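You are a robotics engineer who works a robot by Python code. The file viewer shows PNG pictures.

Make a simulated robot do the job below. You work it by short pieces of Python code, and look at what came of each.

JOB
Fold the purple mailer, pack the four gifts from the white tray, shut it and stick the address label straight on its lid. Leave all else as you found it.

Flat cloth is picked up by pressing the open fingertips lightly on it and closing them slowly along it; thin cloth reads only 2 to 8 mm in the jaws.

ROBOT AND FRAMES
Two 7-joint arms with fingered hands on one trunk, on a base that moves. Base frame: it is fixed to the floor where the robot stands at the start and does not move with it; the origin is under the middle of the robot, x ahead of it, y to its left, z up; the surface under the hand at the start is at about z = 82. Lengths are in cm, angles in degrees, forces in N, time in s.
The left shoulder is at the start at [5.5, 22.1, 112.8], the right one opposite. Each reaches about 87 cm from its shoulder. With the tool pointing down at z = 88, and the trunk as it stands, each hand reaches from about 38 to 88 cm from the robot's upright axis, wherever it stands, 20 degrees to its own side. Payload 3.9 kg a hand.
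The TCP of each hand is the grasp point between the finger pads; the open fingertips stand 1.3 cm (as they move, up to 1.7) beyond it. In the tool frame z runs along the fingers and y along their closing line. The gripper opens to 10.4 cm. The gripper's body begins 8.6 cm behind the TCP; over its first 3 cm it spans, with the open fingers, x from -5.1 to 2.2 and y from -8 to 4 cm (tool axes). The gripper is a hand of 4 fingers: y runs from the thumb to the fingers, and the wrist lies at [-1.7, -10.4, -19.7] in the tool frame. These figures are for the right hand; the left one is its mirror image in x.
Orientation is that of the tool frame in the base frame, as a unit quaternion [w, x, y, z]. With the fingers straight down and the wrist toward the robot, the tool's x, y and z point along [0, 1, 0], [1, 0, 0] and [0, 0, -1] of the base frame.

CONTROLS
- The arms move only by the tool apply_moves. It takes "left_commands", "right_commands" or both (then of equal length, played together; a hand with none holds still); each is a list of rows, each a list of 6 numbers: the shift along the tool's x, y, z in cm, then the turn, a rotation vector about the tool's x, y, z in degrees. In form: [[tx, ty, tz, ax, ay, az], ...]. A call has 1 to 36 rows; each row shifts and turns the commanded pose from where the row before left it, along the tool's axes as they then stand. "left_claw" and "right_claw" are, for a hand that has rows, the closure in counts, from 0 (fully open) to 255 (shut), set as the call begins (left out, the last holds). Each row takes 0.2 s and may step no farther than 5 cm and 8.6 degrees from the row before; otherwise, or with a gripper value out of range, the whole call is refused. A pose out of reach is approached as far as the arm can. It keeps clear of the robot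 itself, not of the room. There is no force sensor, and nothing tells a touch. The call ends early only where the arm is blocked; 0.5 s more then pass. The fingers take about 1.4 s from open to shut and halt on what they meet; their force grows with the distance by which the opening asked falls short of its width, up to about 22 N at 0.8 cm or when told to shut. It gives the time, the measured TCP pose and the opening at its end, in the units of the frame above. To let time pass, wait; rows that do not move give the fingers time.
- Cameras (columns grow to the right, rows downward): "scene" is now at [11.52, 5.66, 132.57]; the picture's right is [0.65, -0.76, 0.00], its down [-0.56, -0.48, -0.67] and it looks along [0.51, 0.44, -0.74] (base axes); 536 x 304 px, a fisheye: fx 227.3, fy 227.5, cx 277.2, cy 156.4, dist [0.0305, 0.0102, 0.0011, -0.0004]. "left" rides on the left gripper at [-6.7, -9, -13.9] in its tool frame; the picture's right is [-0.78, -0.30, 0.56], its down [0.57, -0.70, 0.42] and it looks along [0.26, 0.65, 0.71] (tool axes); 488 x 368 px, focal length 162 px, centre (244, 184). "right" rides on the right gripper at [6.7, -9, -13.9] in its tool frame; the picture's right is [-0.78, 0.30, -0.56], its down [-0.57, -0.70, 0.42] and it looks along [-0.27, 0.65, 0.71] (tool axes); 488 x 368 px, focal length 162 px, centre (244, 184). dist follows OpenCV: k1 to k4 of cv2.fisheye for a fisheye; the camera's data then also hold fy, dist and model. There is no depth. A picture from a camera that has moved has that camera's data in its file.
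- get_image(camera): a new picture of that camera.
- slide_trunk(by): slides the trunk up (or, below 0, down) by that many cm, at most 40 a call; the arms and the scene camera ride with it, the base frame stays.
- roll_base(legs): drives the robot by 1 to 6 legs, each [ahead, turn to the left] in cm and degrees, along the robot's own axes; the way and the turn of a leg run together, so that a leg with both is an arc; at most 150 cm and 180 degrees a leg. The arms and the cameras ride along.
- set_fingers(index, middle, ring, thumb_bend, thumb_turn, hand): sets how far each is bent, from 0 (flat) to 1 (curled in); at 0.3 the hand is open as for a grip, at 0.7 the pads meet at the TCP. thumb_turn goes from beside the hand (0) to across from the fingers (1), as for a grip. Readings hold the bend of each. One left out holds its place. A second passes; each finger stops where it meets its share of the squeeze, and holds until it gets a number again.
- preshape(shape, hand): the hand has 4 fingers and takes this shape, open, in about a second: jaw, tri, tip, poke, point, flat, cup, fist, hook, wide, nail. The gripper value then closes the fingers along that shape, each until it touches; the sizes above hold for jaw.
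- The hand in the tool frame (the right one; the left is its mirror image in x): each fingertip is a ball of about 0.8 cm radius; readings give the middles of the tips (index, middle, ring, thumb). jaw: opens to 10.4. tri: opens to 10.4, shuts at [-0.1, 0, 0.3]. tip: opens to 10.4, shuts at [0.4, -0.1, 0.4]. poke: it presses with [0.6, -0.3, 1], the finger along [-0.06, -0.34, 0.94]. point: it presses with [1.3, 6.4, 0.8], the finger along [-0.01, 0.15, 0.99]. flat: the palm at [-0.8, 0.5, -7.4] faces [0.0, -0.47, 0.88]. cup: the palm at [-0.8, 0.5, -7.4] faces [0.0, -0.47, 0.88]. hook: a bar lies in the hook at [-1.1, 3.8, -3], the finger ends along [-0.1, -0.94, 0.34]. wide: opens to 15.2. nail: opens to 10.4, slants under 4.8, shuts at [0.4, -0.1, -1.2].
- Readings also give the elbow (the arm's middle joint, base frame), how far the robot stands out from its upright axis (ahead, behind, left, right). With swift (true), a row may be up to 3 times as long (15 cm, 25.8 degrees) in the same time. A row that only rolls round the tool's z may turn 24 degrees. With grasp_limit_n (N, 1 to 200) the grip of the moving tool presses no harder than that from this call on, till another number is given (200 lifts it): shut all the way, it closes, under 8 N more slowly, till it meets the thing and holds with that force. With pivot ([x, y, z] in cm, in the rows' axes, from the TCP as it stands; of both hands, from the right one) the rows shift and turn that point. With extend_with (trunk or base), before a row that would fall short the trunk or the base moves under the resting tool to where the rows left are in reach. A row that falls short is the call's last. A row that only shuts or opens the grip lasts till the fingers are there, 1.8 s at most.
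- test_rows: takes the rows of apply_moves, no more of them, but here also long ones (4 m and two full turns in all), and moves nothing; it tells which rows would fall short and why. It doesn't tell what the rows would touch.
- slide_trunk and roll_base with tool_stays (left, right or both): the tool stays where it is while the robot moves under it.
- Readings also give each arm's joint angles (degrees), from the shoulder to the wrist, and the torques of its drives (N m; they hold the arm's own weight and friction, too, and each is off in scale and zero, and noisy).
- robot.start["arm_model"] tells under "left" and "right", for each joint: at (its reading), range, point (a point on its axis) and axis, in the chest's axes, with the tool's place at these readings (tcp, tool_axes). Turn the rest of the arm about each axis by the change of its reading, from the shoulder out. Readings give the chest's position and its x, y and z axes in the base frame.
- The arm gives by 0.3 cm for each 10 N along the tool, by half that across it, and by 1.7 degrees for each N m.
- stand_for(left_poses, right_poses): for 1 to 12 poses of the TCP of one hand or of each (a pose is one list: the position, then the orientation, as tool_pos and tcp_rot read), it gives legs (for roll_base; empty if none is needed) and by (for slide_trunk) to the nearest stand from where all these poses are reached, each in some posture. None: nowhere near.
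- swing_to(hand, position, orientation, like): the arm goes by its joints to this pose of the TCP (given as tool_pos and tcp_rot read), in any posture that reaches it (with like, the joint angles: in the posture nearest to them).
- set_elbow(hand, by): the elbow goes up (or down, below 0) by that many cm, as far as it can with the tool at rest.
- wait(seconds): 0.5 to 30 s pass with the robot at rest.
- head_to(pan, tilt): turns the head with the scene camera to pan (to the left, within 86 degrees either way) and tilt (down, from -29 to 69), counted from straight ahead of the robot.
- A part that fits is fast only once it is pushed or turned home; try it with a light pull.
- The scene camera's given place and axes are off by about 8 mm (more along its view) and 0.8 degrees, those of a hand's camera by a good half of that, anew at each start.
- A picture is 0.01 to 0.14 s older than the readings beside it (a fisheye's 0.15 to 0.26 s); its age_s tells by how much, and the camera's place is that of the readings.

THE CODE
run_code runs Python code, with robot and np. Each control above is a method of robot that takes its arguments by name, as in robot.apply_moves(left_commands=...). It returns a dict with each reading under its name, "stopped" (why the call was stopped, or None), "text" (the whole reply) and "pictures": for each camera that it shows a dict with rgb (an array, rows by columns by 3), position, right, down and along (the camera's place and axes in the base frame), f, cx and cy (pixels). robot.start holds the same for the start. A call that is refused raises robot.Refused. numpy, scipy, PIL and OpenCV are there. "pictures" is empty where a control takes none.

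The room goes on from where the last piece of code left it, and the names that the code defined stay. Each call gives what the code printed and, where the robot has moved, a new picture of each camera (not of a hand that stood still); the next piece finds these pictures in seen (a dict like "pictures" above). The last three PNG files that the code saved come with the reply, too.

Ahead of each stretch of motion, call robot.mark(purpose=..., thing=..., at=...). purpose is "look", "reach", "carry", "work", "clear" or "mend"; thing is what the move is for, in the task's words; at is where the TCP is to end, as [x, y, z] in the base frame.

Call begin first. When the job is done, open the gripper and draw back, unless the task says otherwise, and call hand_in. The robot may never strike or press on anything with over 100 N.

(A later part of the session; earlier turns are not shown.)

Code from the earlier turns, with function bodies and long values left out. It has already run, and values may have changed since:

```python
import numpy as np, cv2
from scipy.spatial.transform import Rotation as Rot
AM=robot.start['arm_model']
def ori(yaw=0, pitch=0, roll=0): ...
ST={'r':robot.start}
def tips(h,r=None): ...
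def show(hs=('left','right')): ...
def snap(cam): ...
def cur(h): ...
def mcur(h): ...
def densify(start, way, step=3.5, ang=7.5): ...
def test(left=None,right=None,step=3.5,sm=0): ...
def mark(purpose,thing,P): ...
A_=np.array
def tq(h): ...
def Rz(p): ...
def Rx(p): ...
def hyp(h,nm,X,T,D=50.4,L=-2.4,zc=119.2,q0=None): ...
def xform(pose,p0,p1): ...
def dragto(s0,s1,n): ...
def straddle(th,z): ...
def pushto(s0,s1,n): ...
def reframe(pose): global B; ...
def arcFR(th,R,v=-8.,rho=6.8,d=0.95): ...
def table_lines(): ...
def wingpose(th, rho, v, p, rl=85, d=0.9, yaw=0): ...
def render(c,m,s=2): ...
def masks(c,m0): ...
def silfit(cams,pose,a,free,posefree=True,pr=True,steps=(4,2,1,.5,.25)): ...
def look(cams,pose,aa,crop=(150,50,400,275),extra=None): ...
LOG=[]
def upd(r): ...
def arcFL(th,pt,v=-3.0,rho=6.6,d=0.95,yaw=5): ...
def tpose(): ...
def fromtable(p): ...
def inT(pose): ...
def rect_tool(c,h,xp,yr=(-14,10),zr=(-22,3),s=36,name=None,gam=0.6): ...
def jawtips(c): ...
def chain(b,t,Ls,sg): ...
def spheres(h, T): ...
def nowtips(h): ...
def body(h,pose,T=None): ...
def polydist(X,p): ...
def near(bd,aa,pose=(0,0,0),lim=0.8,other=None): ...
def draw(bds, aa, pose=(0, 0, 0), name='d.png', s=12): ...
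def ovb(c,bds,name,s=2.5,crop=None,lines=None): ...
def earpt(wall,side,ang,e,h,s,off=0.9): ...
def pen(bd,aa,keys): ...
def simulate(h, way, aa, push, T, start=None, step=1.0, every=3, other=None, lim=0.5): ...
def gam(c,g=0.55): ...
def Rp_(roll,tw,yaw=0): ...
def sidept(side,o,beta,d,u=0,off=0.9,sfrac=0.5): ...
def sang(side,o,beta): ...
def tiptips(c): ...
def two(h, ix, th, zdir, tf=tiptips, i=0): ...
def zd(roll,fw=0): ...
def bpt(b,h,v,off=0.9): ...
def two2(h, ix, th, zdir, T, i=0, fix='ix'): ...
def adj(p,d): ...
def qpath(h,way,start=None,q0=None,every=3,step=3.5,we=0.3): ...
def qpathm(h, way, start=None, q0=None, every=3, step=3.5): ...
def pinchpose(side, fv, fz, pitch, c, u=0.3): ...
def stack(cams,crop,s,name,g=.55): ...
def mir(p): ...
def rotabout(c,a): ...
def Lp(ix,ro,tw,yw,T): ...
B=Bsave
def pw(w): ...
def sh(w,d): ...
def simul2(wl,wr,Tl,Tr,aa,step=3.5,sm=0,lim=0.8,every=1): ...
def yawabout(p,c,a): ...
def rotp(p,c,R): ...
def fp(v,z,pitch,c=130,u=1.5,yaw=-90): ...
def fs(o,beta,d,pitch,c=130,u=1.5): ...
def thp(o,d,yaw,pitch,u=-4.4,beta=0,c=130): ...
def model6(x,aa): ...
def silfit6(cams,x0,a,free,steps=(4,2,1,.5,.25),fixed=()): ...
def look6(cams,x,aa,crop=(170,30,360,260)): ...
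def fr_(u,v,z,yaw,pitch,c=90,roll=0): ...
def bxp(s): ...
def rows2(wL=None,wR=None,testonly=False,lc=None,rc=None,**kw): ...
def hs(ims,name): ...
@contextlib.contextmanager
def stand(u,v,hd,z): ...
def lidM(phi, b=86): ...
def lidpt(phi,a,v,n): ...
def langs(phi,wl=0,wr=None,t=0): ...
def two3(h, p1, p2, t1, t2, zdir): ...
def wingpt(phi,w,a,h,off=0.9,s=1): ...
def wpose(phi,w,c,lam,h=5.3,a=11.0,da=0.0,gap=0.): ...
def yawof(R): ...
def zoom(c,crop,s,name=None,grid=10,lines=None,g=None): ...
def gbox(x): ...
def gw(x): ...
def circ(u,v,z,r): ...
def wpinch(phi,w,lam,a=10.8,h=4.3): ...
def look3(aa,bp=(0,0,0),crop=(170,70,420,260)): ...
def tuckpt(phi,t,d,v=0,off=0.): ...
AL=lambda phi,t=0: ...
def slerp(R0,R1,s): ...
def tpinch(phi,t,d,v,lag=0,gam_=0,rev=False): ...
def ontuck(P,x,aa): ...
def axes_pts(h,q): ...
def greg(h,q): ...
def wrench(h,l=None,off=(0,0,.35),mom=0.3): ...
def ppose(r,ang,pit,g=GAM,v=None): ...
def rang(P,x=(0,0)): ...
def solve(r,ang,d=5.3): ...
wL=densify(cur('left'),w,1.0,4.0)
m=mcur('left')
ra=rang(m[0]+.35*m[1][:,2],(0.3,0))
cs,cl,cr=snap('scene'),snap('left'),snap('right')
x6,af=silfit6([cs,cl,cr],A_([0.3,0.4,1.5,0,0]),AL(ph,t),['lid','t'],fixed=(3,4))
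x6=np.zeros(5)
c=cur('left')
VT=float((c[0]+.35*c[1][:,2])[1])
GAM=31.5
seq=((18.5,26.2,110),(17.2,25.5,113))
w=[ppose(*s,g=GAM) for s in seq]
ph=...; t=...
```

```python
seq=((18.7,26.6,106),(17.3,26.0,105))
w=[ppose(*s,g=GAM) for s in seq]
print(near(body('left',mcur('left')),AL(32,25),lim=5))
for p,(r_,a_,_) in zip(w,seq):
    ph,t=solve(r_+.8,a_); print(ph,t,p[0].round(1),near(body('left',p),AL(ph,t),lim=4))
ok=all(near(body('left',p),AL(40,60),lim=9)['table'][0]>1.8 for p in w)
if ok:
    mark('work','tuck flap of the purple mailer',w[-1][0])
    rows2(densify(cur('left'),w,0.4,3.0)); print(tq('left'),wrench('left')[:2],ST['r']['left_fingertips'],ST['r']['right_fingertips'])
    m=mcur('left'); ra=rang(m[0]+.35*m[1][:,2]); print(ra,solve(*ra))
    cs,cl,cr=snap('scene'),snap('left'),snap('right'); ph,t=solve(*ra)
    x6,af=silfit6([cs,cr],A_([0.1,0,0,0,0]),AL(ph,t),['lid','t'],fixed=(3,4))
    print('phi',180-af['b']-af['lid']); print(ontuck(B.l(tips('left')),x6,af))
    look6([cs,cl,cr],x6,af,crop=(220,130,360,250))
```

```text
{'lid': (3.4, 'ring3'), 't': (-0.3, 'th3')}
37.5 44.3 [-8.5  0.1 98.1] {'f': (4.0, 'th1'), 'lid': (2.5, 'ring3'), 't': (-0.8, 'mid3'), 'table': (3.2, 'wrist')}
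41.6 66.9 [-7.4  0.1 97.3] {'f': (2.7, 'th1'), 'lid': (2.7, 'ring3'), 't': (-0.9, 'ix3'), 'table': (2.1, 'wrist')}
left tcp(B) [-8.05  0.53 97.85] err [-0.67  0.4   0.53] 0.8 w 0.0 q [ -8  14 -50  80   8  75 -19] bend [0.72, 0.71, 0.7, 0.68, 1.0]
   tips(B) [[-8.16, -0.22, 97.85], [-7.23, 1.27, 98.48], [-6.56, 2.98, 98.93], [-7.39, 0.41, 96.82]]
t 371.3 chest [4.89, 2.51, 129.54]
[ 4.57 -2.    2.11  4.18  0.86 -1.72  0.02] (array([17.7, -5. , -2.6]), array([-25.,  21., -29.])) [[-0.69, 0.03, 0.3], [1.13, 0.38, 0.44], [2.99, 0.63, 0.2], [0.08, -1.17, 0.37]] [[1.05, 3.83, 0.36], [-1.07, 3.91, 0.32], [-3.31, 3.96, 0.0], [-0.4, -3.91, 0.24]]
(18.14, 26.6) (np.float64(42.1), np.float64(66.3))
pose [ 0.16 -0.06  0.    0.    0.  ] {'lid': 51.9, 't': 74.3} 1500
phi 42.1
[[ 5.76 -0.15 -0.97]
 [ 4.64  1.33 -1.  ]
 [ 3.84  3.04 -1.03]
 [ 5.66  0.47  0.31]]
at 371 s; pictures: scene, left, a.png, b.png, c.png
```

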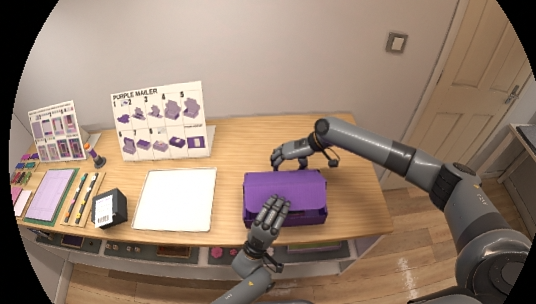

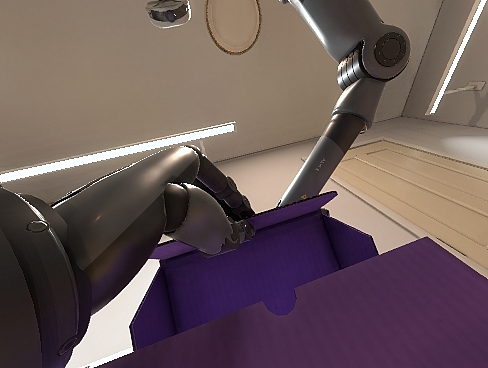

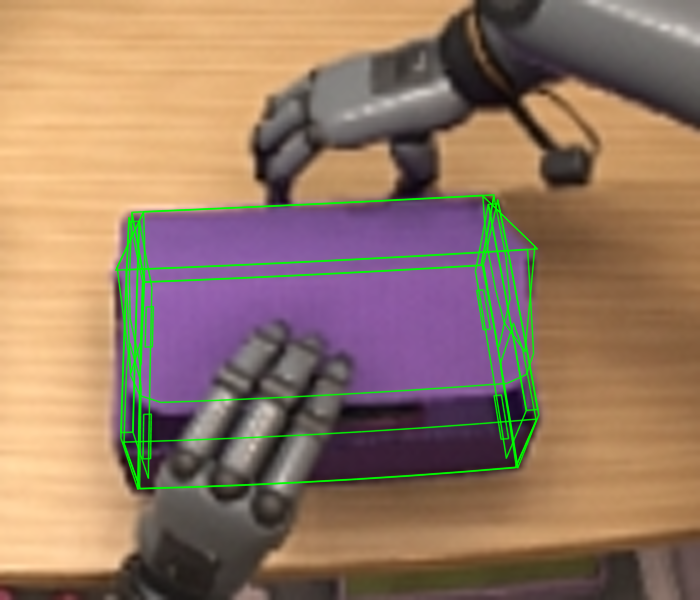

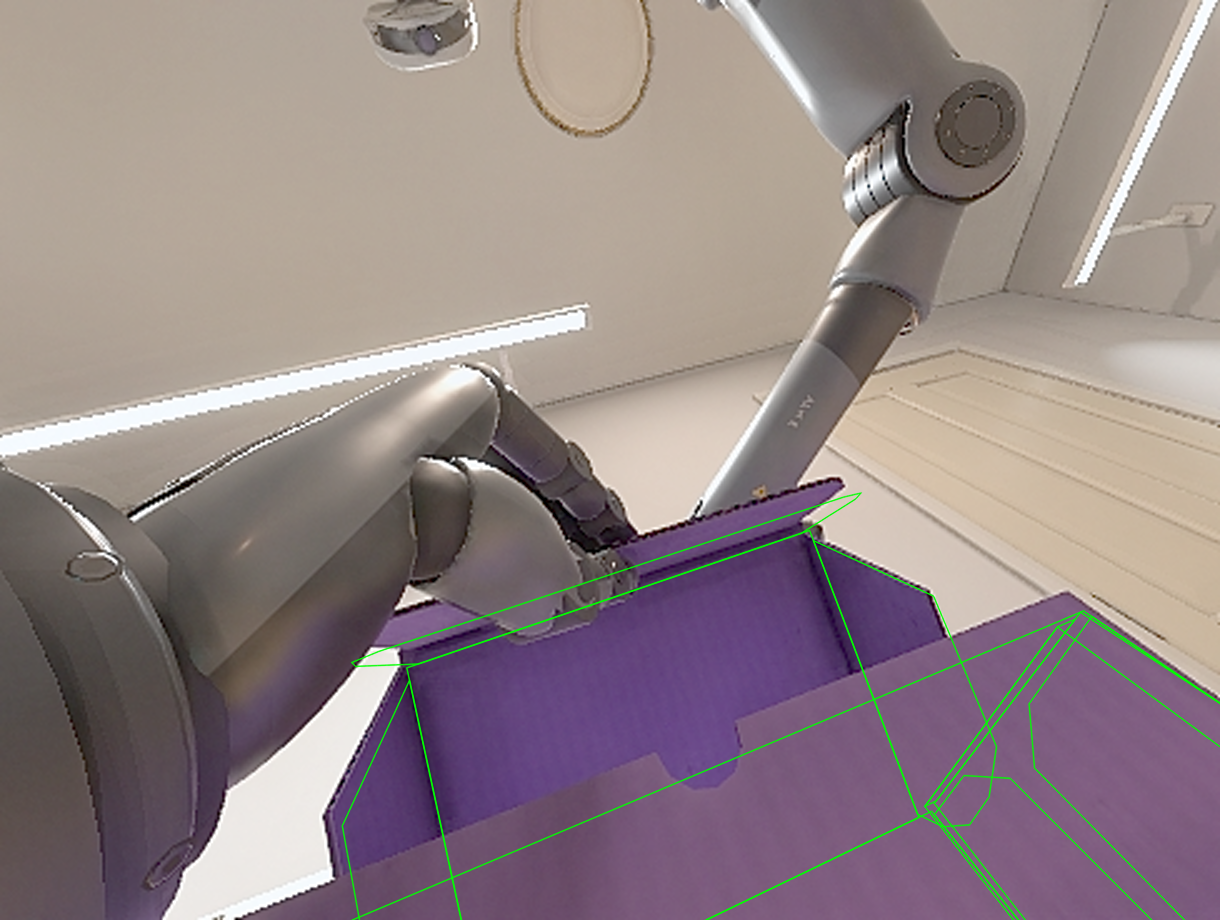

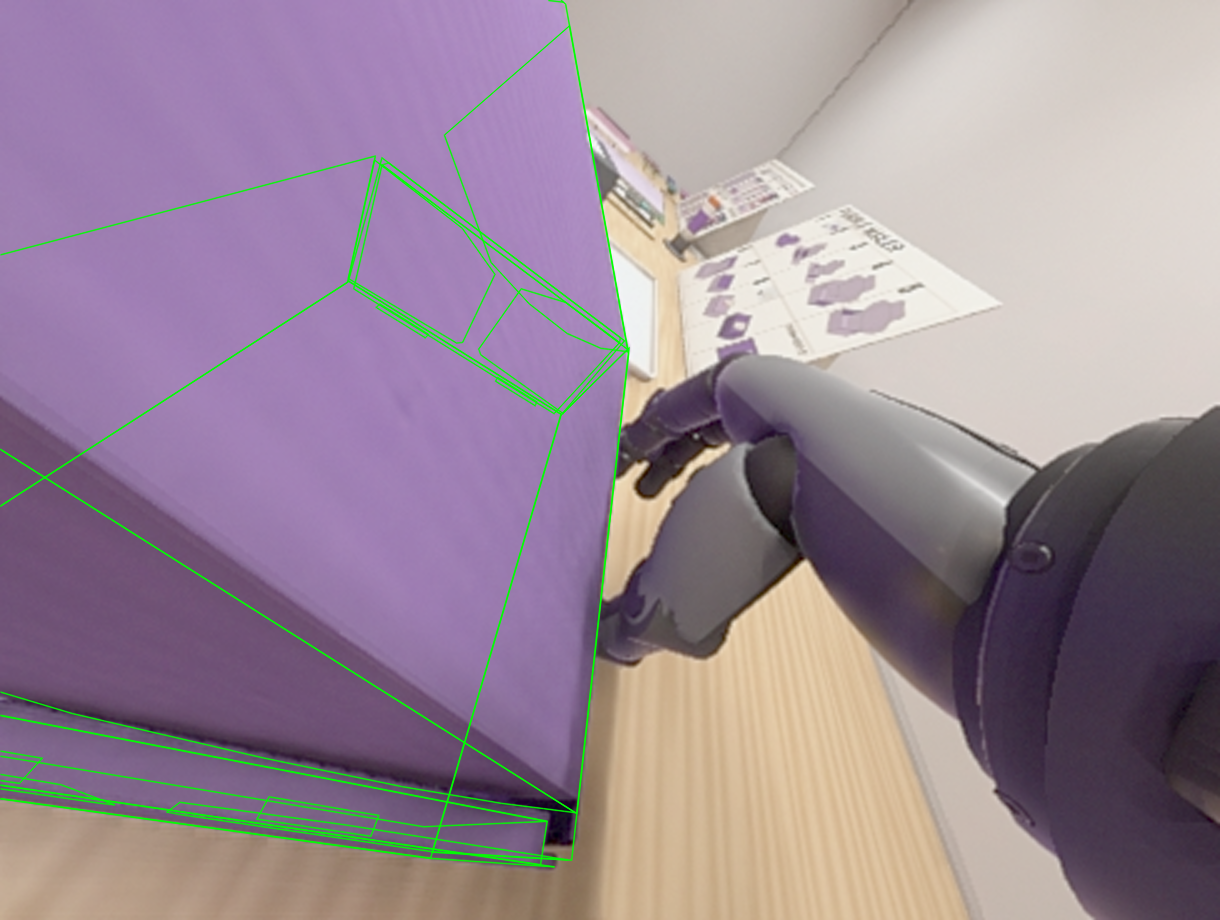

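```python
Tn=nowtips('left').copy(); print(Tn)
def Tth(c): T=Tn.copy(); T[3]=jawtips(c)[3]; return T
m=mcur('left')
for c in (200,150,100,60,0): print(c,near(body('left',m,Tth(c)),AL(42.5,71),lim=2.5))
# thumb bend vs tip from the log
print(sorted({(l['left_bend'][3],l['left_bend'][4],tuple(l['left_fingertips'][3])) for l in LOG if l['left_bend'][4]>0.9})[::4])
```

```text
[[ 0.69  0.03  0.3 ]
 [-1.13  0.38  0.44]
 [-2.99  0.63  0.2 ]
 [-0.08 -1.17  0.37]]
200 {'t': (-0.4, 'ix3')}
150 {'f': (2.5, 'th2'), 't': (-0.4, 'ix3')}
100 {'f': (1.9, 'th2'), 't': (-0.4, 'ix3')}
60 {'f': (1.4, 'th2'), 't': (-0.4, 'ix3')}
0 {'f': (1.0, 'th2'), 't': (-0.4, 'ix3')}
[(0.27, 0.98, (-0.05, -6.05, 0.04)), (0.3, 0.98, (-0.02, -6.09, 0.06)), (0.36, 0.98, (-0.04, -5.32, 0.34)), (0.37, 0.98, (0.03, -5.13, 0.23)), (0.37, 0.99, (0.12, -5.06, 0.25)), (0.38, 0.99, (0.05, -4.52, 0.44)), (0.41, 0.98, (-0.09, -4.91, 0.31)), (0.42, 0.99, (0.04, -4.6, 0.29)), (0.43, 0.99, (0.04, -4.6, 0.29)), (0.46, 0.99, (0.02, -3.87, 0.28)), (0.47, 1.0, (0.03, -3.75, 0.29)), (0.48, 1.0, (0.05, -3.79, 0.3)), (0.5, 1.0, (0.07, -3.32, 0.23)), (0.53, 1.0, (-0.01, -3.34, 0.46)), (0.55, 1.0, (0.12, -3.2, 0.27)), (0.6, 1.0, (-0.03, -1.5, 0.13)), (0.67, 1.0, (-0.17, -0.63, 0.04)), (0.68, 1.0, (-0.12, -0.85, 0.17)), (0.7, 1.0, (-0.02, -1.14, 0.45))]
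at 371 s; pictures: none, as the robot has not moved
```

```python
def tframe(ph,t):
    o=lidpt(ph,15.35,0,0); _,A,N=lidM(ph); tr=np.radians(t); D=A*np.cos(tr)+N*np.sin(tr); O=A*np.sin(tr)-N*np.cos(tr); return o,np.c_[D,[0,1,0],O]
def rollpath(way,start,ph0,t0_,T,n=6,rad=0.75):
    # way: (phi,t,R); returns poses that keep the deepest fingertip rolling on the tuck
    Tl=T[:3]*[-1,1,1]; P,R=start; o,F=tframe(ph0,t0_); C_=(P+Tl@R.T-o)@F; off=C_[:,2].min(); out=[]; ph,t=ph0,t0_
    for ph1,t1,R1 in way:
        pa,ta,Ra=ph,t,R
        for i in range(1,n+1):
            s=i/n; ph,t=pa+(ph1-pa)*s,ta+(t1-ta)*s; Rn=slerp(Ra,R1,s); on,Fn=tframe(ph,t)
            rel=Rot.from_matrix((Fn.T@Rn)@(F.T@R).T).as_rotvec()*np.linalg.det(F); L=Tl@(Fn.T@Rn).T
            k=np.argmin(C_[:,2]+(L[:,2]-(Tl@(F.T@R).T)[:,2]))
            c=C_[k]+rad*np.cross(rel,[0,0,1])*np.linalg.det(F); Cn=L-L[k]+c; Cn[:,2]+=off-Cn[:,2].min(); C_=Cn
            P=on+Fn@C_[0]-Rn@Tl[0]; R,F=Rn,Fn
        out.append((P.copy(),R,ph,t,C_.copy()))
    return out
ph0,tt0=42.7,72.5
o,F=tframe(ph0,tt0); print(((B.l(tips('left'))-o)@F).round(2),np.linalg.det(F))
R0=mcur('left')[1]
for Rf in (ori(-20,58,0),ori(-10,58,0),ori(0,58,0),ori(-10,58,-10)):
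    way=[(42,76,slerp(R0,Rf,.3)),(41,81,slerp(R0,Rf,.6)),(39,88,slerp(R0,Rf,.85)),(35,96,Rf),(30,103,Rf),(26.5,104,Rf),(22,101,Rf)]
    out=rollpath(way,mcur('left'),ph0,tt0,Tn)
    for P,R,ph,t,C_ in out: print(ph,t,P.round(1),'d',C_[:,0].round(1),'off',C_[:,2].round(1),near(body('left',(P,R),Tth(50)),AL(ph,t),lim=1.0))
    test(left=[(o_[0],o_[1]) for o_ in out],step=1.0)
```

```text
[[ 5.81 -0.22  0.59]
 [ 4.69  1.27  0.68]
 [ 3.89  2.98  0.73]
 [ 5.65  0.41 -0.68]] -1.0
42.0 76.0 [-7.9  0.4 97.6] d [5.5 4.5 3.7] off [0.7 0.6 0.6] {'t': (-0.3, 'ring3')}
41.0 81.0 [-7.7  0.3 97.4] d [5.1 4.1 3.4] off [1.  0.7 0.6] {'t': (-0.3, 'ring3')}
39.0 88.0 [-7.5  0.2 96.9] d [4.6 3.8 3.2] off [1.3 0.8 0.6] {'t': (-0.3, 'ring3')}
35.0 96.0 [-7.6  0.1 95.9] d [4.1 3.5 2.9] off [1.6 0.9 0.6] {'t': (-0.3, 'ring3')}
30.0 103.0 [-7.7  0.1 94.6] d [3.7 3.3 2.8] off [1.8 1.  0.6] {'t': (-0.3, 'ring3')}
26.5 104.0 [-7.9  0.1 93.7] d [3.6 3.2 2.7] off [1.9 1.1 0.6] {'lid': (0.9, 'ring2'), 't': (-0.3, 'ring3')}
22.0 101.0 [-8.4  0.1 92.6] d [3.5 3.1 2.7] off [1.9 1.1 0.6] {'lid': (0.8, 'ring2'), 't': (-0.3, 'ring3')}
13 rows: every row is in reach
left fingertips at the last pose, as now bent (base frame): [[43.7, 16.7, 92.7], [43.8, 18.5, 92.9], [43.6, 20.4, 93.2], [43.0, 17.4, 91.6]]
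42.0 76.0 [-7.9  0.4 97.6] d [5.5 4.5 3.8] off [0.7 0.6 0.6] {'t': (-0.3, 'mid3')}
41.0 81.0 [-7.5  0.2 97.4] d [4.9 4.1 3.6] off [0.9 0.6 0.6] {'t': (-0.3, 'ring3')}
39.0 88.0 [-7.2  0.  96.9] d [4.4 3.8 3.3] off [1.  0.6 0.6] {'t': (-0.3, 'ring3')}
35.0 96.0 [-7.1 -0.1 95.8] d [4.  3.5 3. ] off [1.1 0.7 0.6] {'t': (-0.3, 'ring3')}
30.0 103.0 [-7.3 -0.1 94.5] d [3.7 3.3 2.9] off [1.3 0.7 0.6] {'f': (0.7, 'th3'), 't': (-0.3, 'ring3')}
26.5 104.0 [-7.5 -0.1 93.6] d [3.6 3.2 2.8] off [1.3 0.8 0.6] {'f': (0.9, 'th3'), 'lid': (1.0, 'ring2'), 't': (-0.3, 'ring3')}
22.0 101.0 [-7.9 -0.1 92.5] d [3.5 3.2 2.8] off [1.3 0.8 0.6] {'lid': (0.9, 'ring2'), 't': (-0.3, 'ring3')}
14 rows: every row is in reach
left fingertips at the last pose, as now bent (base frame): [[44.4, 16.7, 92.6], [44.2, 18.5, 92.8], [43.6, 20.4, 93.1], [43.5, 17.3, 91.5]]
42.0 76.0 [-7.8  0.4 97.6] d [5.4 4.5 3.9] off [0.7 0.6 0.6] {'t': (-0.3, 'mid3')}
41.0 81.0 [-7.5  0.2 97.3] d [4.9 4.3 3.9] off [0.7 0.6 0.7] {'t': (-0.3, 'mid3')}
39.0 88.0 [-7.2 -0.  96.7] d [4.4 4.  3.7] off [0.8 0.6 0.8] {'t': (-0.3, 'mid3')}
35.0 96.0 [-7.  -0.1 95.6] d [4.1 3.7 3.5] off [0.8 0.6 0.8] {'t': (-0.3, 'mid3')}
30.0 103.0 [-7.  -0.1 94.2] d [3.9 3.6 3.3] off [0.8 0.6 0.8] {'f': (0.5, 'th3'), 't': (-0.3, 'mid3')}
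26.5 104.0 [-7.2 -0.1 93.3] d [3.8 3.5 3.2] off [0.8 0.6 0.7] {'f': (0.7, 'th3'), 't': (-0.3, 'mid3')}
22.0 101.0 [-7.6 -0.1 92.2] d [3.8 3.5 3.2] off [0.9 0.6 0.7] {'t': (-0.3, 'mid3')}
15 rows: every row is in reach
left fingertips at the last pose, as now bent (base frame): [[44.7, 16.9, 92.3], [44.2, 18.6, 92.5], [43.4, 20.3, 92.8], [43.8, 17.3, 91.2]]
42.0 76.0 [-7.8  0.4 97.8] d [5.3 4.3 3.7] off [0.9 0.7 0.6] {'t': (-0.3, 'ring3')}
41.0 81.0 [-7.5  0.2 97.8] d [4.6 3.9 3.4] off [1.2 0.8 0.6] {'t': (-0.3, 'ring3')}
39.0 88.0 [-7.1  0.1 97.5] d [3.9 3.4 3.1] off [1.4 0.8 0.6] {'t': (-0.3, 'ring3')}
35.0 96.0 [-7.1 -0.  96.5] d [3.2 3.  2.9] off [1.4 0.8 0.6] {'t': (-0.3, 'ring3')}
30.0 103.0 [-7.2 -0.  95.2] d [2.9 2.8 2.7] off [1.5 0.8 0.6] {'t': (-0.3, 'ring3')}
26.5 104.0 [-7.5 -0.  94.3] d [2.8 2.7 2.7] off [1.5 0.8 0.6] {'f': (1.0, 'th3'), 'lid': (0.8, 'ring2'), 't': (-0.3, 'ring3')}
22.0 101.0 [-7.9 -0.  93.2] d [2.7 2.7 2.6] off [1.5 0.8 0.6] {'lid': (0.8, 'ring2'), 't': (-0.3, 'ring3')}
15 rows: every row is in reach
left fingertips at the last pose, as now bent (base frame): [[44.4, 16.8, 93.4], [44.2, 18.6, 93.3], [43.6, 20.4, 93.3], [43.6, 17.2, 92.2]]
at 371 s; pictures: scene
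```

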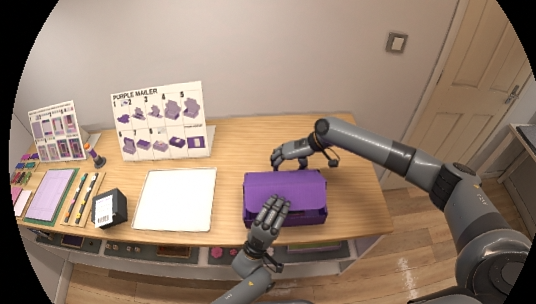

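```python
for Rf in (ori(0,55,12),ori(4,55,12),ori(-4,55,16)):
    way=[(42,76,slerp(R0,Rf,.3)),(41,81,slerp(R0,Rf,.6)),(39,88,slerp(R0,Rf,.85)),(35,96,Rf),(30,103,Rf),(26.5,104,Rf),(22,101,Rf)]
    out=rollpath(way,mcur('left'),ph0,tt0,Tn)
    for P,R,ph,t,C_ in out: print(ph,t,P.round(1),'d',C_[:,0].round(1),'off',C_[:,2].round(1),near(body('left',(P,R),Tth(35)),AL(ph,t),lim=1.0))
    test(left=[(o_[0],o_[1]) for o_ in out],step=1.0)
mark('work','tuck flap of the purple mailer',cur('left')[0])
upd(robot.set_fingers(hand='left',thumb_bend=0.36)); show(('left',)); print(ST['r']['left_fingertips'],tq('left'))
cs,cl,cr=snap('scene'),snap('left'),snap('right')
x6,af=silfit6([cs,cr],A_([0.1,0,0,0,0]),AL(42,70),['lid','t'],fixed=(3,4))
print('phi',180-af['b']-af['lid']); print(ontuck(B.l(tips('left')),x6,af))
look6([cs,cl,cr],x6,af,crop=(220,130,360,250))
```

```text
42.0 76.0 [-7.9  0.4 97.5] d [5.6 4.6 4. ] off [0.6 0.6 0.8] {'t': (-0.3, 'ix3')}
41.0 81.0 [-7.7  0.2 97.1] d [5.3 4.5 4. ] off [0.6 0.6 0.9] {'t': (-0.3, 'ix3')}
39.0 88.0 [-7.5  0.1 96.3] d [5.  4.4 3.8] off [0.6 0.6 1. ] {'t': (-0.3, 'ix3')}
35.0 96.0 [-7.2 -0.  95. ] d [4.8 4.1 3.5] off [0.6 0.6 1. ] {'t': (-0.3, 'ix3')}
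30.0 103.0 [-7.1 -0.  93.6] d [4.6 4.  3.3] off [0.7 0.6 0.9] {'t': (-0.3, 'mid3')}
26.5 104.0 [-7.3 -0.  92.7] d [4.6 3.9 3.2] off [0.8 0.6 0.8] {'t': (-0.3, 'mid3')}
22.0 101.0 [-7.7 -0.  91.6] d [4.5 3.9 3.2] off [0.8 0.6 0.8] {'f': (0.7, 'ix3'), 't': (-0.3, 'mid3')}
16 rows: every row is in reach
left fingertips at the last pose, as now bent (base frame): [[44.6, 17.0, 91.5], [44.2, 18.6, 92.1], [43.4, 20.3, 92.7], [43.5, 17.6, 90.6]]
42.0 76.0 [-7.9  0.4 97.5] d [5.6 4.7 4.1] off [0.6 0.6 0.8] {'t': (-0.3, 'ix3')}
41.0 81.0 [-7.8  0.2 97.1] d [5.3 4.6 4.1] off [0.6 0.7 1. ] {'t': (-0.3, 'ix3')}
39.0 88.0 [-7.5  0.  96.3] d [5.  4.4 4. ] off [0.6 0.7 1.2] {'t': (-0.3, 'ix3')}
35.0 96.0 [-7.3 -0.1 95. ] d [4.8 4.2 3.6] off [0.6 0.7 1.2] {'t': (-0.3, 'ix3')}
30.0 103.0 [-7.1 -0.1 93.5] d [4.6 4.  3.4] off [0.6 0.6 1. ] {'t': (-0.3, 'mid3')}
26.5 104.0 [-7.2 -0.1 92.6] d [4.6 4.  3.3] off [0.7 0.6 0.9] {'t': (-0.3, 'mid3')}
22.0 101.0 [-7.6 -0.1 91.5] d [4.5 3.9 3.3] off [0.7 0.6 0.9] {'f': (0.7, 'ix3'), 't': (-0.3, 'mid3')}
16 rows: every row is in reach
left fingertips at the last pose, as now bent (base frame): [[44.7, 17.0, 91.5], [44.1, 18.6, 92.0], [43.2, 20.2, 92.7], [43.6, 17.5, 90.6]]
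42.0 76.0 [-7.9  0.4 97.5] d [5.6 4.6 3.9] off [0.6 0.6 0.8] {'t': (-0.3, 'ix3')}
41.0 81.0 [-7.7  0.2 97.1] d [5.3 4.4 3.8] off [0.6 0.7 1. ] {'t': (-0.3, 'ix3')}
39.0 88.0 [-7.4  0.  96.3] d [5.1 4.2 3.6] off [0.6 0.6 1. ] {'t': (-0.3, 'ix3')}
35.0 96.0 [-7.2 -0.1 95. ] d [4.8 4.  3.2] off [0.6 0.6 0.9] {'t': (-0.3, 'mid3')}
30.0 103.0 [-7.2 -0.1 93.6] d [4.6 3.8 3. ] off [0.8 0.6 0.8] {'f': (0.9, 'th3'), 't': (-0.3, 'mid3')}
26.5 104.0 [-7.3 -0.1 92.7] d [4.6 3.8 2.9] off [0.9 0.6 0.7] {'t': (-0.3, 'mid3')}
22.0 101.0 [-7.7 -0.1 91.6] d [4.5 3.8 2.9] off [0.9 0.6 0.7] {'f': (0.7, 'ix3'), 'lid': (1.0, 'ring2'), 't': (-0.3, 'mid3')}
16 rows: every row is in reach
left fingertips at the last pose, as now bent (base frame): [[44.5, 16.9, 91.5], [44.2, 18.6, 92.2], [43.6, 20.2, 93.0], [43.5, 17.6, 90.7]]
left tcp(B) [-7.78  0.45 97.65] err [-0.4   0.32  0.33] 0.1 w 4.1 q [ -7  14 -50  80   8  75 -19] bend [0.72, 0.7, 0.69, 0.38, 1.0]
   tips(B) [[-7.96, -0.26, 97.83], [-6.97, 1.07, 98.36], [-6.35, 2.89, 98.89], [-5.84, 0.97, 92.8]]
t 372.4 chest [5.07, 2.55, 129.7]
[[-0.68, 0.22, 0.26], [1.03, 0.48, 0.5], [2.97, 0.83, 0.18], [0.76, -5.19, 0.25]] [ 5.29 -2.99  0.94  6.18 -0.04 -0.52  0.  ]
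pose [ 0.16  0.   -0.3   0.    0.  ] {'lid': 52.0, 't': 78.0} 1688
phi 42.0
[[ 5.51 -0.31 -1.22]
 [ 4.4   1.03 -1.07]
 [ 3.6   2.86 -1.14]
 [ 6.76  0.94  4.1 ]]
at 372 s; pictures: scene, left, a.png, b.png, c.png
```

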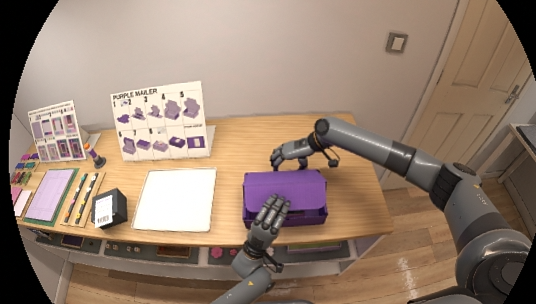

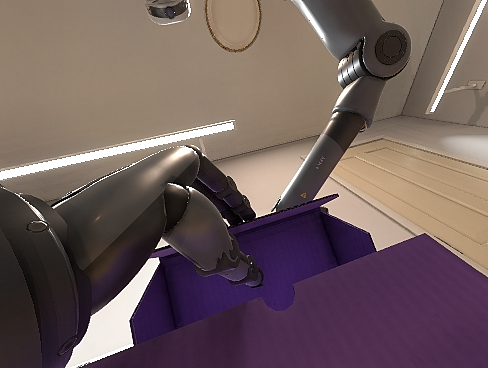

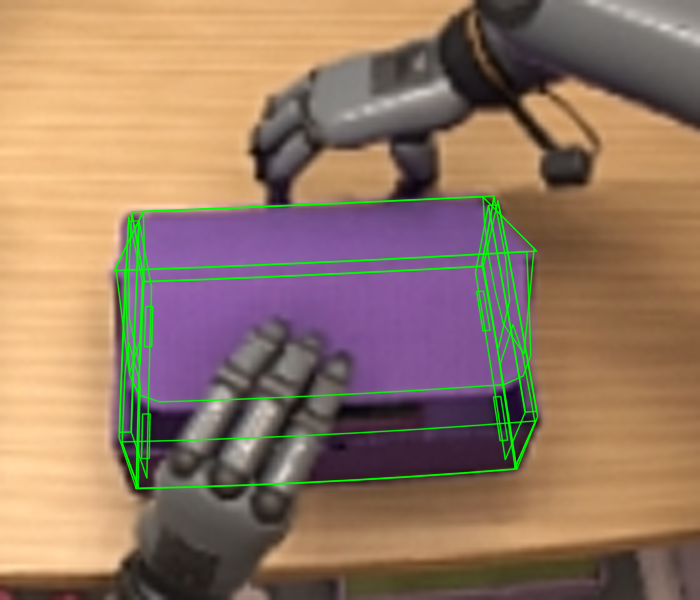

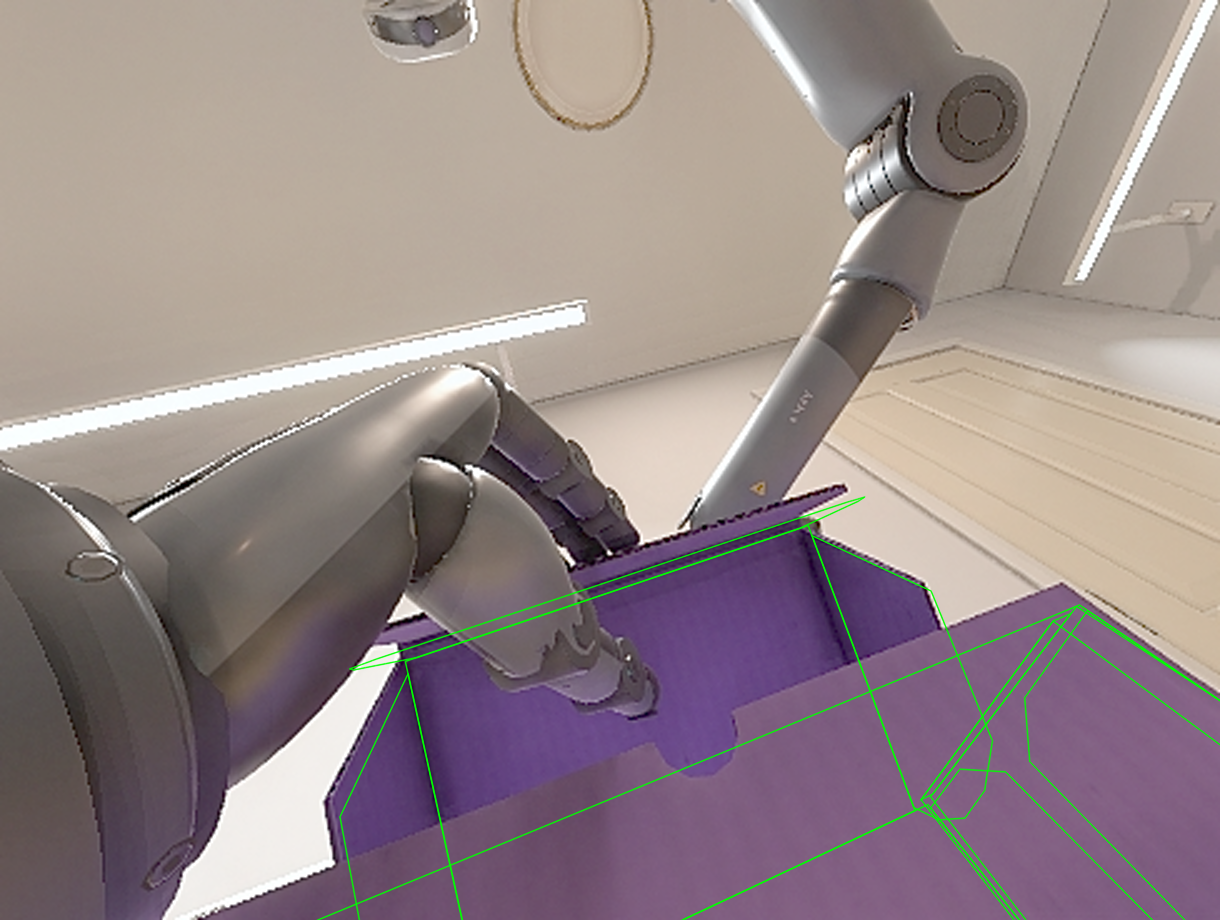

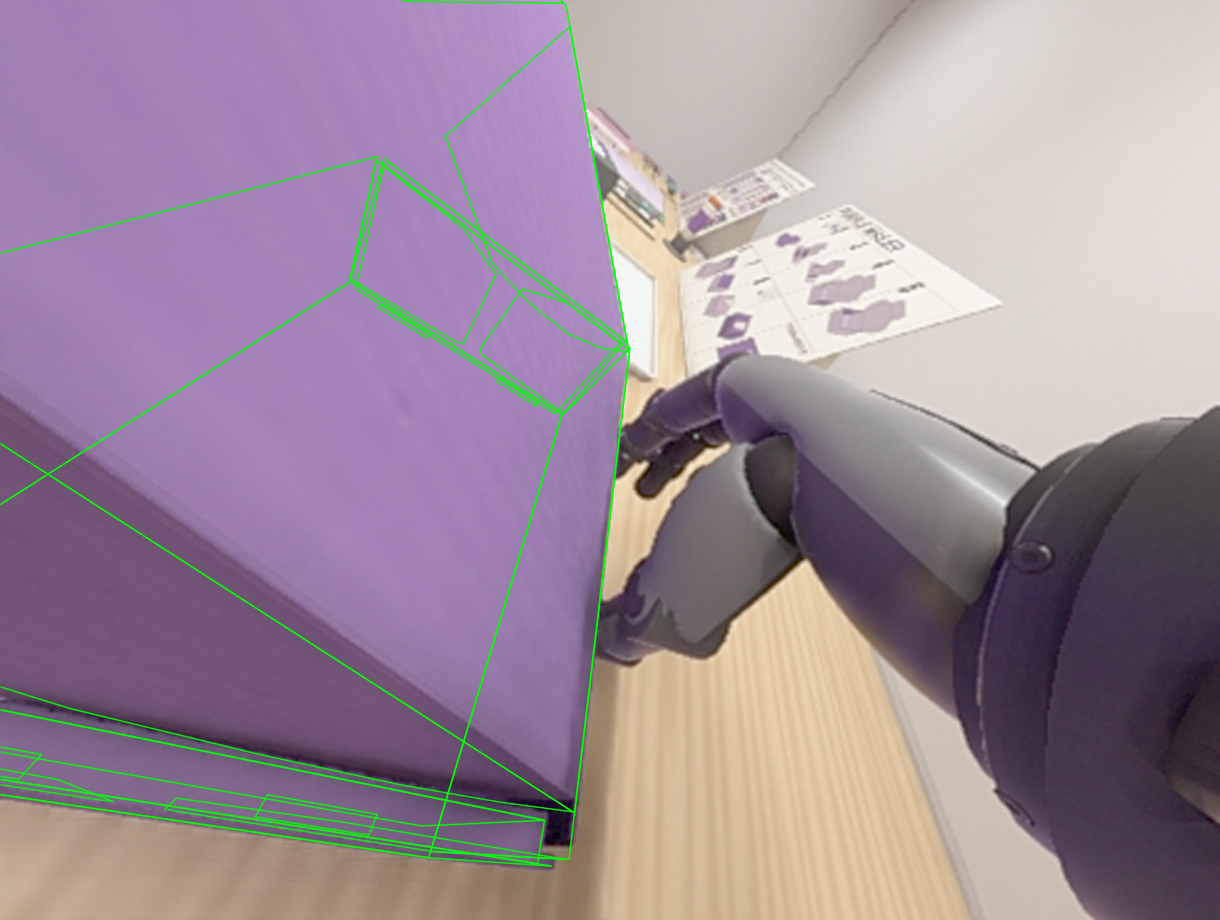

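```python
Tn=nowtips('left').copy(); ph0,tt0=42.3,75
o,F=tframe(ph0,tt0); print(((B.l(tips('left'))-o)@F).round(2))
R0=mcur('left')[1]; Rf=ori(0,55,12)
way=[(42,78,slerp(R0,Rf,.3)),(41,82,slerp(R0,Rf,.6)),(39,89,slerp(R0,Rf,.85)),(35.5,96,Rf),(31.5,102,Rf)]
out=rollpath(way,mcur('left'),ph0,tt0,Tn)
for P,R,ph,t,C_ in out: print(ph,t,P.round(1),'d',C_[:,0].round(1),'off',C_[:,2].round(1),near(body('left',(P,R),Tn),AL(ph,t),lim=1.2))
e0=cur('left')[0]-mcur('left')[0]; e1=A_([0.6,-0.3,-0.3])
w=[(o_[0]+e0+(e1-e0)*(i+1)/len(out),o_[1]) for i,o_ in enumerate(out)]
wL=densify(cur('left'),w,0.8,6.0); rows2(wL,testonly=True)
mark('work','tuck flap of the purple mailer',w[-1][0])
rows2(wL); print(tq('left'),ST['r']['left_fingertips'])
cs,cl,cr=snap('scene'),snap('left'),snap('right')
x6,af=silfit6([cs,cr],A_([0.1,0,0,0,0]),AL(31.5,100),['lid'],fixed=(3,4))
print('phi',180-af['b']-af['lid']); print(ontuck(B.l(tips('left')),x6,af))
look6([cs,cl,cr],x6,af,crop=(220,130,360,250))
```

```text
[[ 5.52 -0.26  0.79]
 [ 4.39  1.07  0.71]
 [ 3.58  2.89  0.82]
 [ 6.45  0.97 -4.59]]
42.0 78.0 [-7.6  0.2 97.6] d [5.1 4.2 3.5] off [0.8 0.7 0.9] {'t': (-0.2, 'mid3')}
41.0 82.0 [-7.4 -0.  97.4] d [4.7 3.9 3.4] off [0.8 0.7 1.1] {'t': (-0.2, 'mid3')}
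39.0 89.0 [-7.1 -0.3 96.8] d [4.3 3.7 3.1] off [0.8 0.7 1.2] {'t': (-0.2, 'mid3')}
35.5 96.0 [-7.  -0.4 95.8] d [4.  3.4 2.7] off [0.8 0.7 1.2] {'t': (-0.2, 'mid3')}
31.5 102.0 [-7.1 -0.4 94.6] d [3.8 3.3 2.5] off [0.9 0.7 1.1] {'f': (0.9, 'th3'), 't': (-0.2, 'mid3')}
every row is in reach
left fingertips at the last pose, as now bent (base frame): [[46.1, 16.9, 94.4], [45.7, 18.6, 94.9], [44.9, 20.2, 95.7], [42.2, 17.8, 90.4]]
[np.float64(0.5)]
left tcp(B) [-6.9  -0.55 94.63] err [-0.42  0.15  0.3 ] 0.2 w 3.92 q [ -18   12  -56  118   87   49 -111] bend [0.72, 0.71, 0.7, 0.38, 1.0]
   tips(B) [[-6.67, -1.23, 94.37], [-6.41, 0.46, 94.96], [-6.26, 2.29, 95.67], [-9.68, 1.12, 90.5]]
t 376.6 chest [5.04, 2.52, 129.72]
[ 2.58 -5.25 -0.22  7.69 -0.42 -0.26  0.03] [[-0.72, 0.04, 0.26], [1.06, 0.37, 0.33], [2.99, 0.71, 0.27], [0.76, -5.19, 0.25]]
pose [ 0.1  0.  -0.9  0.   0. ] {'lid': 61.5} 2185
phi 32.5
[[ 4.28 -1.33 -0.68]
 [ 3.64  0.36 -0.69]
 [ 2.94  2.19 -0.85]
 [ 9.02  0.97 -2.01]]
at 377 s; pictures: scene, left, a.png, b.png, c.png
```

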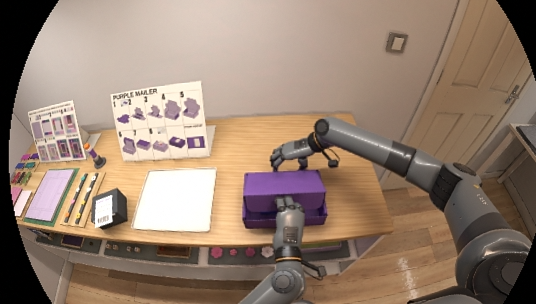

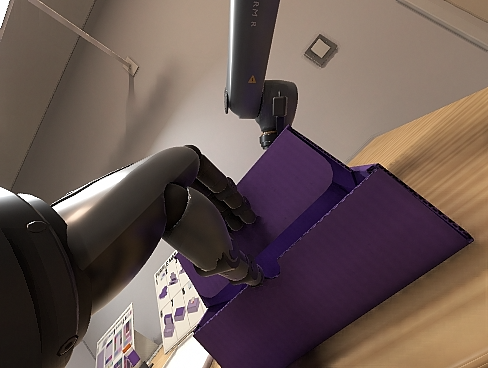

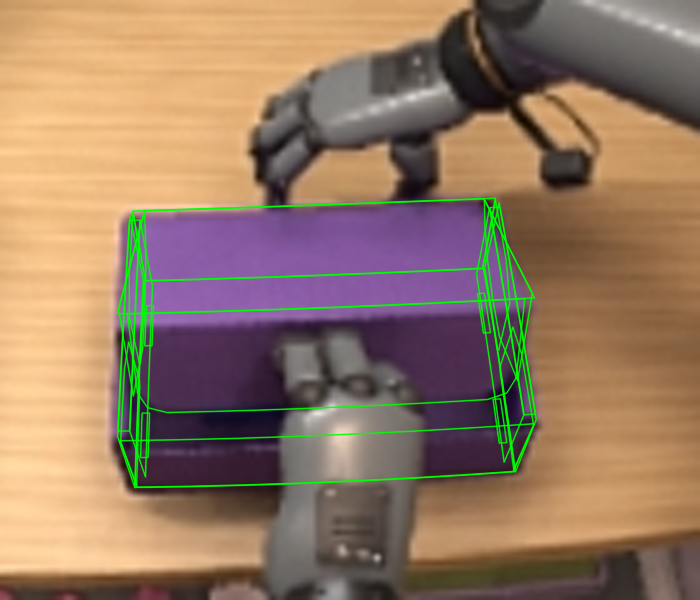

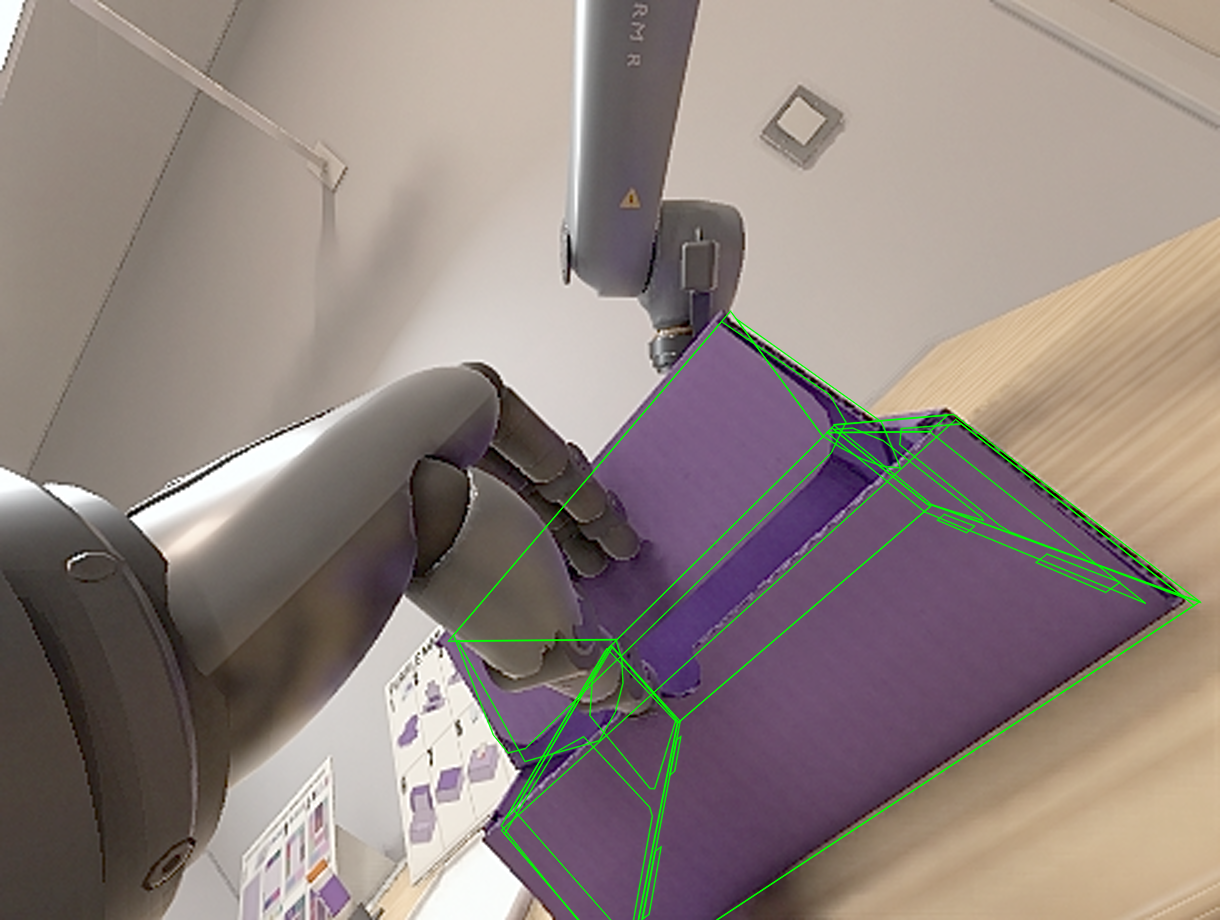

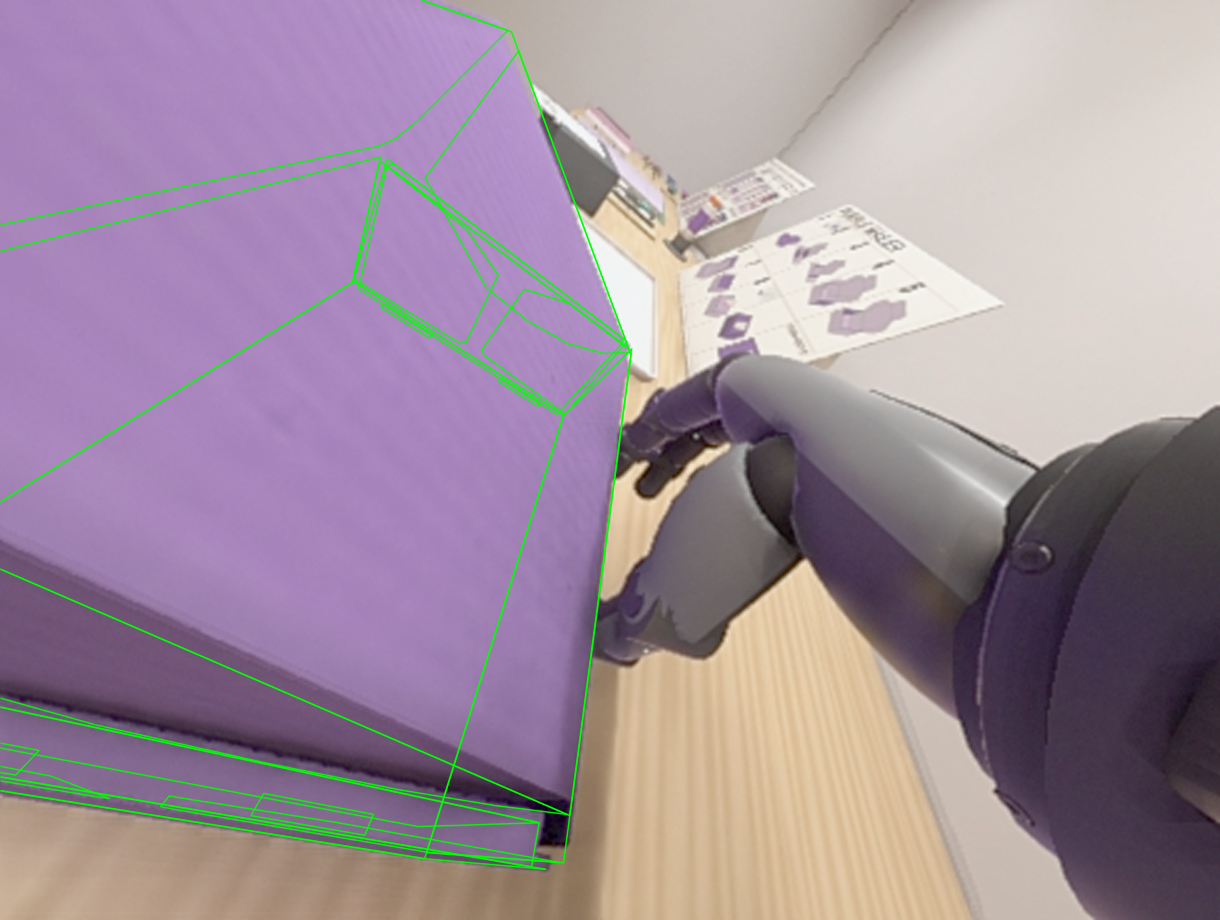

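```python
zoom(cl,(250,110,410,290),6,'a.png',g=0.6); zoom(cs,(235,160,340,235),10,'b.png',g=0.7); zoom(cl,(160,230,290,350),7,'c.png',g=0.6)
print(cl['position'],cs['position'])
```

```text
[-23.03  -7.21  94.38] [-36.03   3.05 150.26]
at 377 s; pictures: a.png, b.png, c.png
```

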